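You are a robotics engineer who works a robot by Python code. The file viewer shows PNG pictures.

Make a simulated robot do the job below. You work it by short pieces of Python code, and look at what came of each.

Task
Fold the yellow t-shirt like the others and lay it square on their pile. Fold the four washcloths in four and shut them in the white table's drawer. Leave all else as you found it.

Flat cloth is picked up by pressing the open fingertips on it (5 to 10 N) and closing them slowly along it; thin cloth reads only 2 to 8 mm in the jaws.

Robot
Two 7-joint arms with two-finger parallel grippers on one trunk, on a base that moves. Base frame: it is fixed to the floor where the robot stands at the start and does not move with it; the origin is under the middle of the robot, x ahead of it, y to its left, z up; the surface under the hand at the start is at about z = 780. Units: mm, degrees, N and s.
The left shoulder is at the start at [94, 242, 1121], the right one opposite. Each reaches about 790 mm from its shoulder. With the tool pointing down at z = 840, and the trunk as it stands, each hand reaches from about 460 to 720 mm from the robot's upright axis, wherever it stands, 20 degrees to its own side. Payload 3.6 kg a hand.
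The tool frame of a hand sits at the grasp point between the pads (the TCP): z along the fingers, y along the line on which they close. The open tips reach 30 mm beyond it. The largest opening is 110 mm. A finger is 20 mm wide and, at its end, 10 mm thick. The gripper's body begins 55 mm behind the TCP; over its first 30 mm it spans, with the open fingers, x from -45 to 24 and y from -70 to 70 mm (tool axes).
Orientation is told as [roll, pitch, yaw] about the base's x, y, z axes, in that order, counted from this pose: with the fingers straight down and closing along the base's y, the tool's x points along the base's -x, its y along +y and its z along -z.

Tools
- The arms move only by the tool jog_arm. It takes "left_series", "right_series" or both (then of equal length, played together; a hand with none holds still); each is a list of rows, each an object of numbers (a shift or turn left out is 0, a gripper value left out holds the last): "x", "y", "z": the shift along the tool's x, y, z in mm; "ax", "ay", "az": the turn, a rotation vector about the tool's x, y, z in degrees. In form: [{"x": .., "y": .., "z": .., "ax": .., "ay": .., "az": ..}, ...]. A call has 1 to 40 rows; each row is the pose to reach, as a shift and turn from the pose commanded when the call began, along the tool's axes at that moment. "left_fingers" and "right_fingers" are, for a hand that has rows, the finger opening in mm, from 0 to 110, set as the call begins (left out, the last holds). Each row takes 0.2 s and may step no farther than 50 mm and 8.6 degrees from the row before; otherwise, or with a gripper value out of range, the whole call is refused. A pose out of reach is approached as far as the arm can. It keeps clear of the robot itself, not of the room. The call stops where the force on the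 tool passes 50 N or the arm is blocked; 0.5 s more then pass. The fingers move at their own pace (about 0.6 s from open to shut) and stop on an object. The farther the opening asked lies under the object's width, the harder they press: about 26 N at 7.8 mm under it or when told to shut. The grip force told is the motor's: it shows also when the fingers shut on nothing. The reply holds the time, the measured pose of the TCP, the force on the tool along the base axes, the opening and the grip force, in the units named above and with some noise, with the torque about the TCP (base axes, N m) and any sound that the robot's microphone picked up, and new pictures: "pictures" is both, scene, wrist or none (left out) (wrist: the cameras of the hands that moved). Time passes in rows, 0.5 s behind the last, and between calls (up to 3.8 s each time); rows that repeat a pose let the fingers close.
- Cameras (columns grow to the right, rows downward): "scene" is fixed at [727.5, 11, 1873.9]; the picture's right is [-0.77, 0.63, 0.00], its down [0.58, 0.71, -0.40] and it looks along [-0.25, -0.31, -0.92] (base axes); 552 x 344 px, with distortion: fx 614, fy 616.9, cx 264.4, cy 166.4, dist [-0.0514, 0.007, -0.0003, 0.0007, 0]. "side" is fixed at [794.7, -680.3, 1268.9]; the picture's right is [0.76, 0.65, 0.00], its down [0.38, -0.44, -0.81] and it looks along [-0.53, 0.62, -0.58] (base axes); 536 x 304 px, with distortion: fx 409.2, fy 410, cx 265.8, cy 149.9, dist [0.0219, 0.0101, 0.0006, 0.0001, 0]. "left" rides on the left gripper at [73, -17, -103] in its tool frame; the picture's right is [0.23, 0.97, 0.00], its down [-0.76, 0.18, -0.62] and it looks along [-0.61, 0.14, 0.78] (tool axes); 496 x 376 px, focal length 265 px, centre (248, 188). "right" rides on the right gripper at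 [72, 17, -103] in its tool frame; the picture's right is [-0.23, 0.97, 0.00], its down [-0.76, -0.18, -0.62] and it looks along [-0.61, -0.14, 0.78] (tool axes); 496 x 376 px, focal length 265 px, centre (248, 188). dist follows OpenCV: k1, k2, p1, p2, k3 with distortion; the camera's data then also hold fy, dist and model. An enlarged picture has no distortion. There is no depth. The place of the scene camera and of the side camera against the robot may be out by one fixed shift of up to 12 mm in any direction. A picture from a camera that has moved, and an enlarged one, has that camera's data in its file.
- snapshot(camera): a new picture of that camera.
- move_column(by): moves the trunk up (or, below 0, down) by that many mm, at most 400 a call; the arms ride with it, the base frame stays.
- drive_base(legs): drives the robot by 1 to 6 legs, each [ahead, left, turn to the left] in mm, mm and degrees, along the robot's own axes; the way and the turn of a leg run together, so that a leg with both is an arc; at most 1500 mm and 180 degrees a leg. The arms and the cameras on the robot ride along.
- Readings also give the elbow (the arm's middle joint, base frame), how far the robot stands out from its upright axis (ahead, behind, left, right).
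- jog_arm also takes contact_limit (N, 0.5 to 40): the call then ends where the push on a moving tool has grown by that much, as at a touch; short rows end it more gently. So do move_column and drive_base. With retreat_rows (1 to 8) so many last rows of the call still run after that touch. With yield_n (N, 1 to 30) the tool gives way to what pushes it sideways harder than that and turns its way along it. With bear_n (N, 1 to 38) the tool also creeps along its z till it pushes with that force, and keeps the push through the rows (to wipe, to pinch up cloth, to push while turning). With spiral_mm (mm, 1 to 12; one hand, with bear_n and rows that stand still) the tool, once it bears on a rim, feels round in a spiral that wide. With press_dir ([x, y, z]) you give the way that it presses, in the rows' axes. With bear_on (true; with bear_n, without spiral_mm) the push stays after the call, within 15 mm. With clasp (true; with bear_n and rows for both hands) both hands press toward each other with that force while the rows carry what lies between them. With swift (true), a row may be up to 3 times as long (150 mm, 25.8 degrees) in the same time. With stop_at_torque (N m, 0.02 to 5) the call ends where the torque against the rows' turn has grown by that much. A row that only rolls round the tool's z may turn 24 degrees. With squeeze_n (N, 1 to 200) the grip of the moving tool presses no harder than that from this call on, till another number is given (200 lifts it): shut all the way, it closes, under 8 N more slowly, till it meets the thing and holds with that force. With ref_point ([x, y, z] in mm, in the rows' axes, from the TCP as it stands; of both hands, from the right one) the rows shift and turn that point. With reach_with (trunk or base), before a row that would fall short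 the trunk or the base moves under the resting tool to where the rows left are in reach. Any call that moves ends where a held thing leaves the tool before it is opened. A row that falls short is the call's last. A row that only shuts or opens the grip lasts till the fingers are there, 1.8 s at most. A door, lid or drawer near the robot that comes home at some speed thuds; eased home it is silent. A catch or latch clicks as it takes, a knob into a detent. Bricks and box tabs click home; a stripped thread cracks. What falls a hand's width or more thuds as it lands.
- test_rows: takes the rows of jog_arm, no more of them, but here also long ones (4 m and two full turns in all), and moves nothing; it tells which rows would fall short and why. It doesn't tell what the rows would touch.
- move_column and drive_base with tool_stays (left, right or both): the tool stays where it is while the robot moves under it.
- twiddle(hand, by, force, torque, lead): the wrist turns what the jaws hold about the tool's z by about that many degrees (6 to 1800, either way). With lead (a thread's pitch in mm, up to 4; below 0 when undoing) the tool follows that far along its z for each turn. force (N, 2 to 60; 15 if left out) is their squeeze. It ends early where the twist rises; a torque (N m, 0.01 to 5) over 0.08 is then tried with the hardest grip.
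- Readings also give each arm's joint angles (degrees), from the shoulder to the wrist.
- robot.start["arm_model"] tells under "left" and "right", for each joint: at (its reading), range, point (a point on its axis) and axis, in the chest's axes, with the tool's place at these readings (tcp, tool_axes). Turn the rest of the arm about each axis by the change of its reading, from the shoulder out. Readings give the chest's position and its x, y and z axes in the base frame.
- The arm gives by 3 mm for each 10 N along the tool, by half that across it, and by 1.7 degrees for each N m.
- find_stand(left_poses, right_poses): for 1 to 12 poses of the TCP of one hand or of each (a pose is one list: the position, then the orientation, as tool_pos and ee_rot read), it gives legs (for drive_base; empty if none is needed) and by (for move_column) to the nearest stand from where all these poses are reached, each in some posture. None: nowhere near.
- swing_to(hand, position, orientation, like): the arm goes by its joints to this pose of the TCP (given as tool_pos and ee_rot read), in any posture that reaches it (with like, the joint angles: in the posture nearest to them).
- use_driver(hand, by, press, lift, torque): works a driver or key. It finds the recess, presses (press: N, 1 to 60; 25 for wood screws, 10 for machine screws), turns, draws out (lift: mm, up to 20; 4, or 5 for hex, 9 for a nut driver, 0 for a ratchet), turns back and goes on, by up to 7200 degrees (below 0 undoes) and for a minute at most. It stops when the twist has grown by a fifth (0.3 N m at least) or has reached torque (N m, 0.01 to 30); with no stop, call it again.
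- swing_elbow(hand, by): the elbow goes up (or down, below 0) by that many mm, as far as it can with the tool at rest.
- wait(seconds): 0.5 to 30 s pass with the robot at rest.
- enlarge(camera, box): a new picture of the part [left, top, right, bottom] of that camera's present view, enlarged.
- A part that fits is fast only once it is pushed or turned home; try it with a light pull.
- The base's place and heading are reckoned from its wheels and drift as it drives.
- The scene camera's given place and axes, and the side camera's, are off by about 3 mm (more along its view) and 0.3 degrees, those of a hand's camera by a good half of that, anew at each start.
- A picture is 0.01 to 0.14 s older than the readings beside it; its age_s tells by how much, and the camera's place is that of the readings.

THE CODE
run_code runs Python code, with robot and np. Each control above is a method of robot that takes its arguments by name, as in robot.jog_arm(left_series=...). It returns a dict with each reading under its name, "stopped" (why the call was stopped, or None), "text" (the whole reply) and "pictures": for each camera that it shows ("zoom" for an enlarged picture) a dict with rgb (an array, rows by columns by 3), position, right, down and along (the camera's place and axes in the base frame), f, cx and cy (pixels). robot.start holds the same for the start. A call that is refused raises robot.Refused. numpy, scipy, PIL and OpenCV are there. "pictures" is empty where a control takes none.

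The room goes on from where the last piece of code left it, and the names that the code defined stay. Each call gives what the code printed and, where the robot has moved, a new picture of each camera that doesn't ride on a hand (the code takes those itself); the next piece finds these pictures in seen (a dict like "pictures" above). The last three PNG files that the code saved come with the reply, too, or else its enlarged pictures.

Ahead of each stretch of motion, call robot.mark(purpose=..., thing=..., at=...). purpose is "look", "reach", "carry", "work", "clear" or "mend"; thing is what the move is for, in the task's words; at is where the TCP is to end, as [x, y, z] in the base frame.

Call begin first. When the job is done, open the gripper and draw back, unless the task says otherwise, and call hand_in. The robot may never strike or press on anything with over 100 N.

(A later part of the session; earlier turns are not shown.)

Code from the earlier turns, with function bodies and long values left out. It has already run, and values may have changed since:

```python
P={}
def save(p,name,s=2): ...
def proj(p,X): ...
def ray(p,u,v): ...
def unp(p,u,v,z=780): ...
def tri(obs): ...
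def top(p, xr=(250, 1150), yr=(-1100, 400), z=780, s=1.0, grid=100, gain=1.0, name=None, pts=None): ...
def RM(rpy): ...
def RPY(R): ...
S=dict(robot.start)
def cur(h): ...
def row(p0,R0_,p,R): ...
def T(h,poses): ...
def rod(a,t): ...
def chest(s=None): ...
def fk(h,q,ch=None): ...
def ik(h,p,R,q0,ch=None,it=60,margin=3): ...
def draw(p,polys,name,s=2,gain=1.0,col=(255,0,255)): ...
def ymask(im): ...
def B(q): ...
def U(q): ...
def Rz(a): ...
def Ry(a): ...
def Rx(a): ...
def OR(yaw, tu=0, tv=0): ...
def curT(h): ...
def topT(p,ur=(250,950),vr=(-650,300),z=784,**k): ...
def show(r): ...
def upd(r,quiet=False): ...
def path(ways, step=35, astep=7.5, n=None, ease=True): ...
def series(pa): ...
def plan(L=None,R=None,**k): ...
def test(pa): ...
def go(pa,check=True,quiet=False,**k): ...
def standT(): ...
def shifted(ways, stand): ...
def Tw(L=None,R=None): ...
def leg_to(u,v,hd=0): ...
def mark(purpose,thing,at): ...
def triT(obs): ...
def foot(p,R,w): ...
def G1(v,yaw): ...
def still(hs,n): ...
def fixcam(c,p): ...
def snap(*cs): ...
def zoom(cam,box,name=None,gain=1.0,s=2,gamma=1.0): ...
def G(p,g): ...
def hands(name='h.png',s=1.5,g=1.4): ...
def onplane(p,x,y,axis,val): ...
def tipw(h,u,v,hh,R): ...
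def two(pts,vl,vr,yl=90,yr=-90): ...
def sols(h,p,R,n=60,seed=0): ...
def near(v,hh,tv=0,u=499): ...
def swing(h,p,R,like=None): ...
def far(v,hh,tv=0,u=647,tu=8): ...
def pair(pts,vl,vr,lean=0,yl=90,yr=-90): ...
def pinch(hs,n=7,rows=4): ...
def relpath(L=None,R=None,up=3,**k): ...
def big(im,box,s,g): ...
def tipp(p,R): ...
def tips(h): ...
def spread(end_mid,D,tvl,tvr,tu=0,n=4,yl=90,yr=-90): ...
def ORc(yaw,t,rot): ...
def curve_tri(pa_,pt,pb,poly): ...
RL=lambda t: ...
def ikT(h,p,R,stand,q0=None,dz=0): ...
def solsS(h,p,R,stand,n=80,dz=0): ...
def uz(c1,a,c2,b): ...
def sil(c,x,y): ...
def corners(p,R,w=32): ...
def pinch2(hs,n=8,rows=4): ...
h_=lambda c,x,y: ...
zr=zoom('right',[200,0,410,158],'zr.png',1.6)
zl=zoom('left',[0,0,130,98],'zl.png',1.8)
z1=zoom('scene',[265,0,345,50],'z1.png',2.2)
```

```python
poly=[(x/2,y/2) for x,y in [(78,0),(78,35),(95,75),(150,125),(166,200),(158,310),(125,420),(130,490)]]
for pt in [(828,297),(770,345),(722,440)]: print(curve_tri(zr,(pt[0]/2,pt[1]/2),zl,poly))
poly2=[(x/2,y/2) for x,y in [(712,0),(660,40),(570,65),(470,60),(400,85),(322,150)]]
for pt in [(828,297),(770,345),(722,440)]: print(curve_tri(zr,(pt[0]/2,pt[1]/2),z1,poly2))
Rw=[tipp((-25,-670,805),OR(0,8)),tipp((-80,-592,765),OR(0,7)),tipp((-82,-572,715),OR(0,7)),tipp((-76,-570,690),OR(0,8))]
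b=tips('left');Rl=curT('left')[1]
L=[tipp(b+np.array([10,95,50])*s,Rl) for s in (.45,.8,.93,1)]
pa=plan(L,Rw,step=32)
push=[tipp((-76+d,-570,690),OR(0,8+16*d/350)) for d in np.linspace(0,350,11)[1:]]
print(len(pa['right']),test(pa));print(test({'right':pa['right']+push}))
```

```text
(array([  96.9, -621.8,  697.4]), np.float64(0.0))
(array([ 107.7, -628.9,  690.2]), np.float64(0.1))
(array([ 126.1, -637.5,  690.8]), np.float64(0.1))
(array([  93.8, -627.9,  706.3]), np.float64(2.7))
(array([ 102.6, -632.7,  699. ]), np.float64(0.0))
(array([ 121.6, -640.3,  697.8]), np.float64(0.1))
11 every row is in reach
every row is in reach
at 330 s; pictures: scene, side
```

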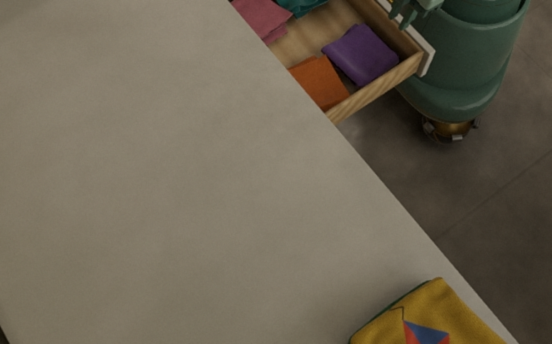

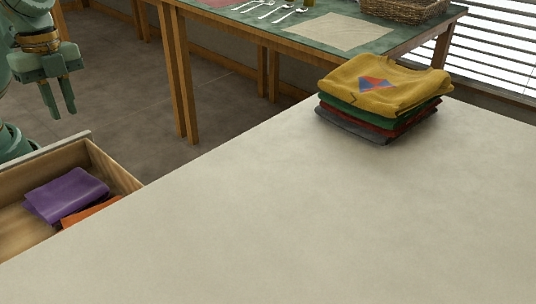

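```python
mark('reach','drawer handle',Rw[-1][0])
r=go(pa,right_fingers=30)
print(tips('right').round(1))
snap('right');save(G(P['right'],1.3),'r.png',1.6)
```

```text
t 333.1 stopped: None
  left uvz [  79.3 -308.1  919.8] rpy [-2.2, -7.6, -3.5] F [-0.2, -0.1, 0.2] w 21.2 g 0.0 q [129, 46, -127, 120, -108, 73, -131]
  right uvz [ -79.7 -569.4  720.1] rpy [0.0, -8.0, -3.3] F [0.4, 0.0, 0.1] w 29.5 g 0.0 q [53, 24, -90, 121, 74, -118, 134]
   left joints allow a turn about the tool's z of : [40.0, -340.0]
   right joints allow a turn about the tool's z of : [80.0, -320.0]
[ -75.5 -569.4  690.4]
at 333 s; pictures: scene, side, r.png
```

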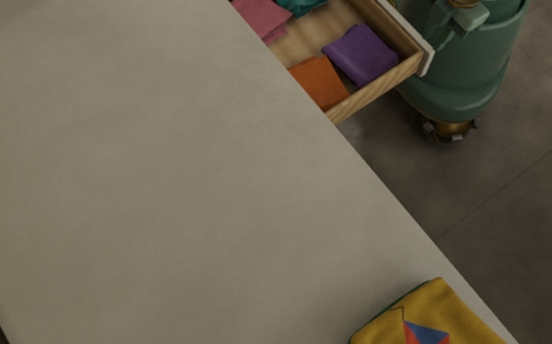

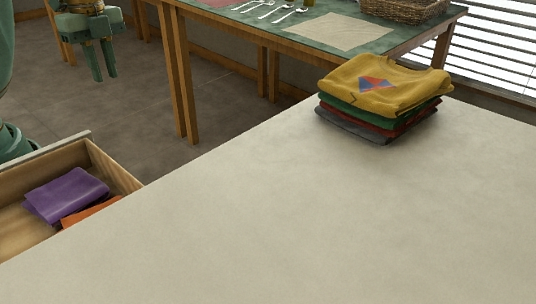

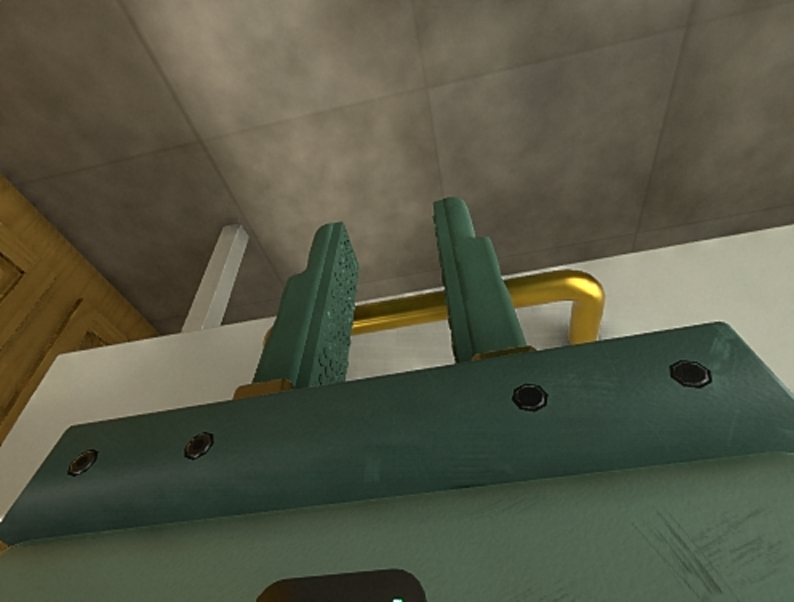

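```python
a=tips('right')
ds=np.cumsum([7,8,12,18,24,28,28,28,28,28,28,26,22,17,12,8]);print(ds[-1])
pa={'right':[tipp((a[0]+d,-569.5,689-3*d/ds[-1]),OR(0,8+16*d/ds[-1])) for d in ds]}
mark('work','drawer',(260,-569.5,713))
r=go(pa);print(tips('right').round(1))
if r['stopped'] is None and abs(r['right_contact_force'][0])<14:
    a=tips('right');Rc=curT('right')[1]
    pa={'right':[tipp(a+[d,0,0],Rc) for d in np.cumsum([5,5,5,4,3,3,3,3,3,3,3])]}
    r=go(pa,contact_limit=14);print(tips('right').round(1));print(r['text'][-400:])
snap('right');save(G(P['right'],1.3),'r.png',2)
```

```text
322
t 336.7 stopped: None
  left uvz [  79.4 -308.4  919.7] rpy [-2.1, -7.6, -3.5] F [-0.1, -0.5, 0.1] w 21.2 g 0.0 q [130, 46, -127, 120, -108, 73, -131]
  right uvz [ 231.7 -571.3  710.6] rpy [-0.1, -23.2, -3.7] F [-7.7, 0.5, -6.5] w 29.9 g 0.1 q [68, 8, -78, 61, 59, -78, 80]
   right joints allow a turn about the tool's z of : [130.0, -260.0]
[ 243.5 -571.4  683. ]
t 339.5 stopped: stopped in row 11 (right hand): the force on the tool changed by as much as was asked; the commanded pose now lies on the row's line, as far along as the tool got
  left uvz [  79.3 -308.1  919.7] rpy [-2.2, -7.6, -3.5] F [0.0, -0.1, 0.2] w 21.2 g 0.1 q [129, 46, -127, 120, -108, 73, -131]
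  right uvz [ 264.6 -571.3  709.9] rpy [-0.2, -22.6, -3.8] F [-3.8, -0.3, -0.3] w 29.9 g 0.0 q [70, 2, -76, 46, 61, -72, 70]
   right joints allow a turn about the tool's z of : [110.0, -240.0]
   heard : thud
   stopped in row 11 (right hand) : the force on the tool changed by as much as was asked; the commanded pose now lies on the row's line, as far along as the tool got
[ 276.1 -571.5  682.2]
22.0]
robot x, y, heading: [-422.8, -488.0, -3.8]
stands out: [680.0, 300.0, 530.0, 300.0]
chest position: [-347.4, -496.6, 1128.0]
chest axes: [[0.9767, -0.063, -0.2053], [0.0643, 0.9979, -0.0001], [0.2048, -0.0131, 0.9787]]
heard: thud
stopped in row 11 (right hand): the force on the tool changed by as much as was asked; the commanded pose now lies on the row's line, as far along as the tool got
at 340 s; pictures: scene, side, r.png
```

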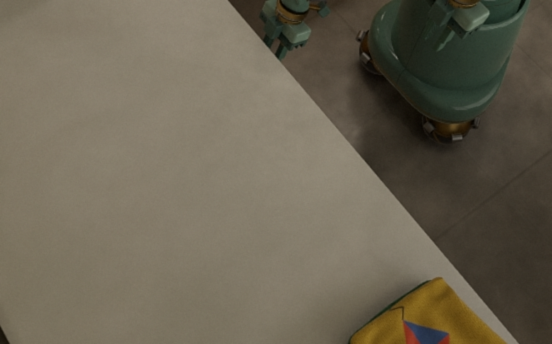

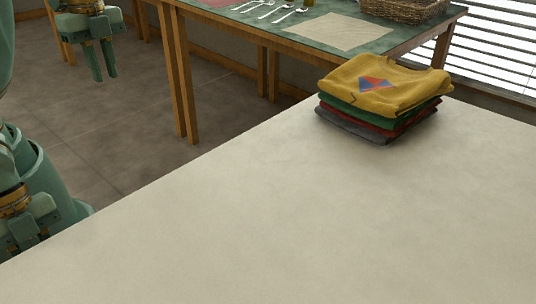

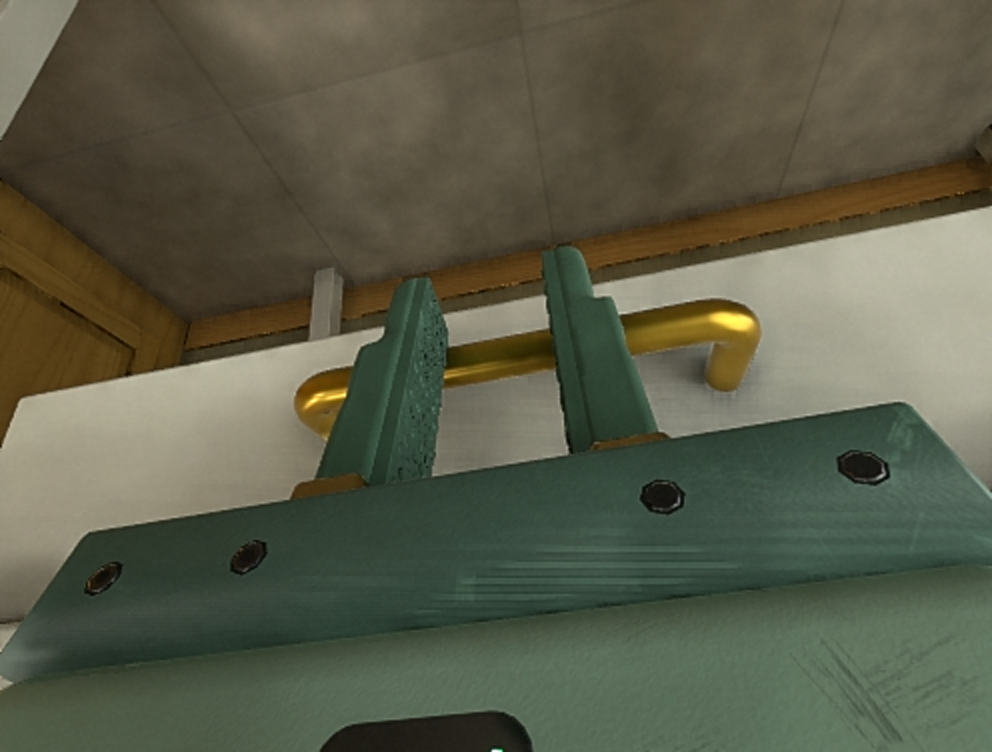

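```python
cv1=P['right']
a=tips('right');b=tips('left');Rl=curT('left')[1]
Rw=[tipp(a+[-35,0,4],OR(0,24)),tipp((165,-600,760),OR(0,28)),tipp((130,-650,850),OR(0,22))]
L=[tipp(b+np.array([-5,10,5])*s,Rl) for s in (.2,.6,1)]
pa=plan(L,Rw,step=36)
mark('clear','drawer',Rw[-1][0])
r=go(pa,left_fingers=70,right_fingers=70)
snap('left','right','scene','side');save(G(P['right'],1.3),'r.png',2)
zoom('side',[290,30,480,160],'z2.png',1.2);zoom('scene',[330,250,552,344],'z1.png',1.8)
```

```text
t 341.7 stopped: None
  left uvz [  73.8 -298.5  924.5] rpy [-2.2, -7.5, -3.5] F [-0.1, -0.3, 0.3] w 70.6 g 0.1 q [131, 48, -128, 121, -108, 74, -132]
  right uvz [ 118.1 -650.5  876.6] rpy [0.1, -22.5, -3.5] F [0.0, 0.1, -0.4] w 69.8 g 0.1 q [73, 35, -71, 116, 87, -117, 111]
   left joints allow a turn about the tool's z of : [40.0, -340.0]
   right joints allow a turn about the tool's z of : [60.0, -280.0]
at 342 s; pictures: scene, side, r.png, z2.png, z1.png
```

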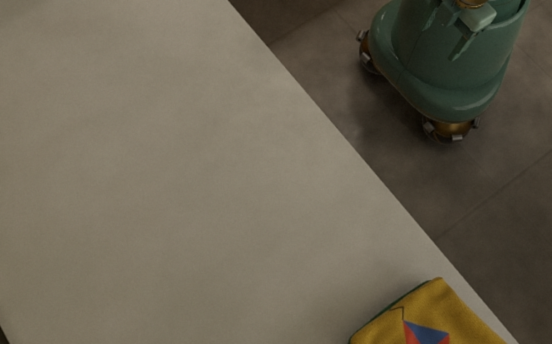

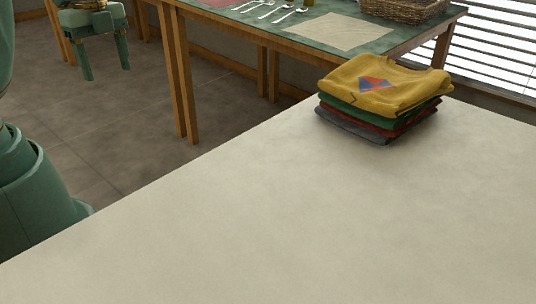

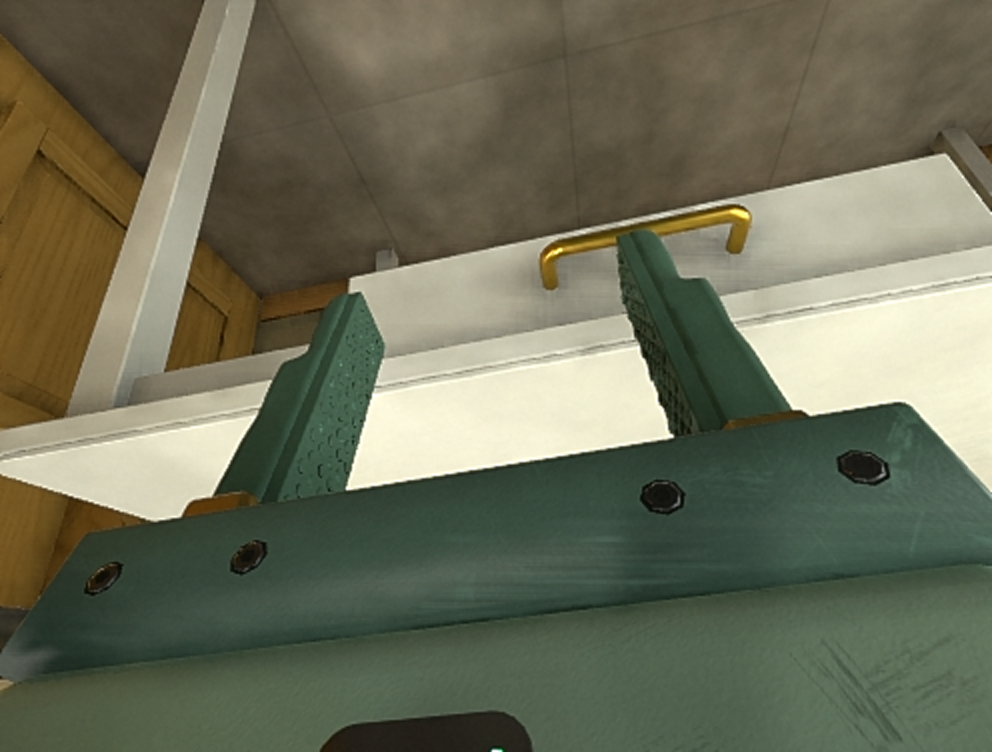

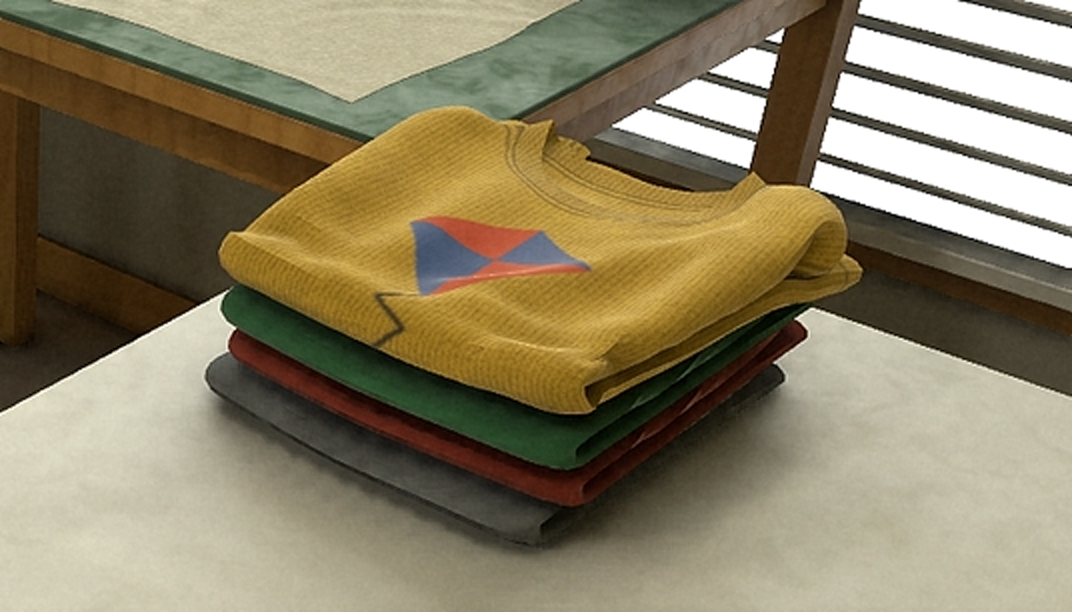

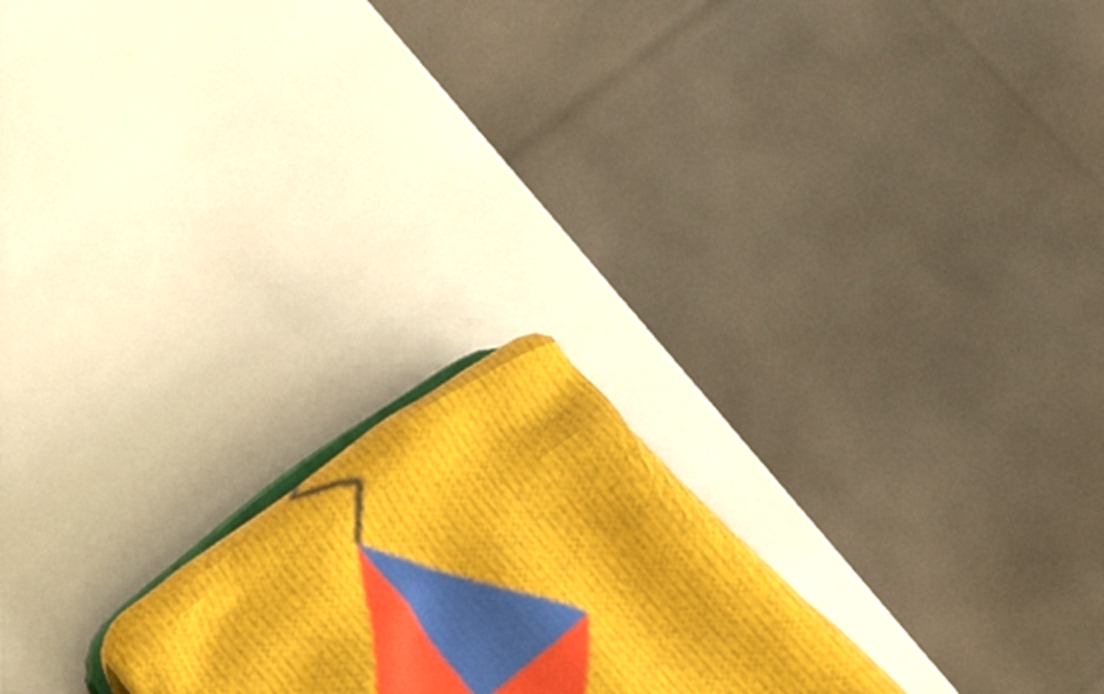

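```python
pr=P['right']
print('bar',onplane(pr,590/2,241/2,2,700),onplane(pr,700/2,218/2,2,700))
print('front low',onplane(pr,450/2,256/2,2,652.6),'table low edge',onplane(pr,500/2,336/2,2,750.8))
print('bar tri',uz(cv1,(500,357),pr,(590,241)))
```

```text
bar [ 285.6 -606.5  700. ] [ 286.  -535.4  700. ]
front low [ 321.7 -711.5  652.6] table low edge [ 300.4 -675.6  750.8]
bar tri (array([ 288.7, -574.2,  697.3]), array([ 288.7, -606.2,  697.3]))
at 342 s; pictures: none, as the robot has not moved
```

Request:
hand_in()

```text
Handed in.
```

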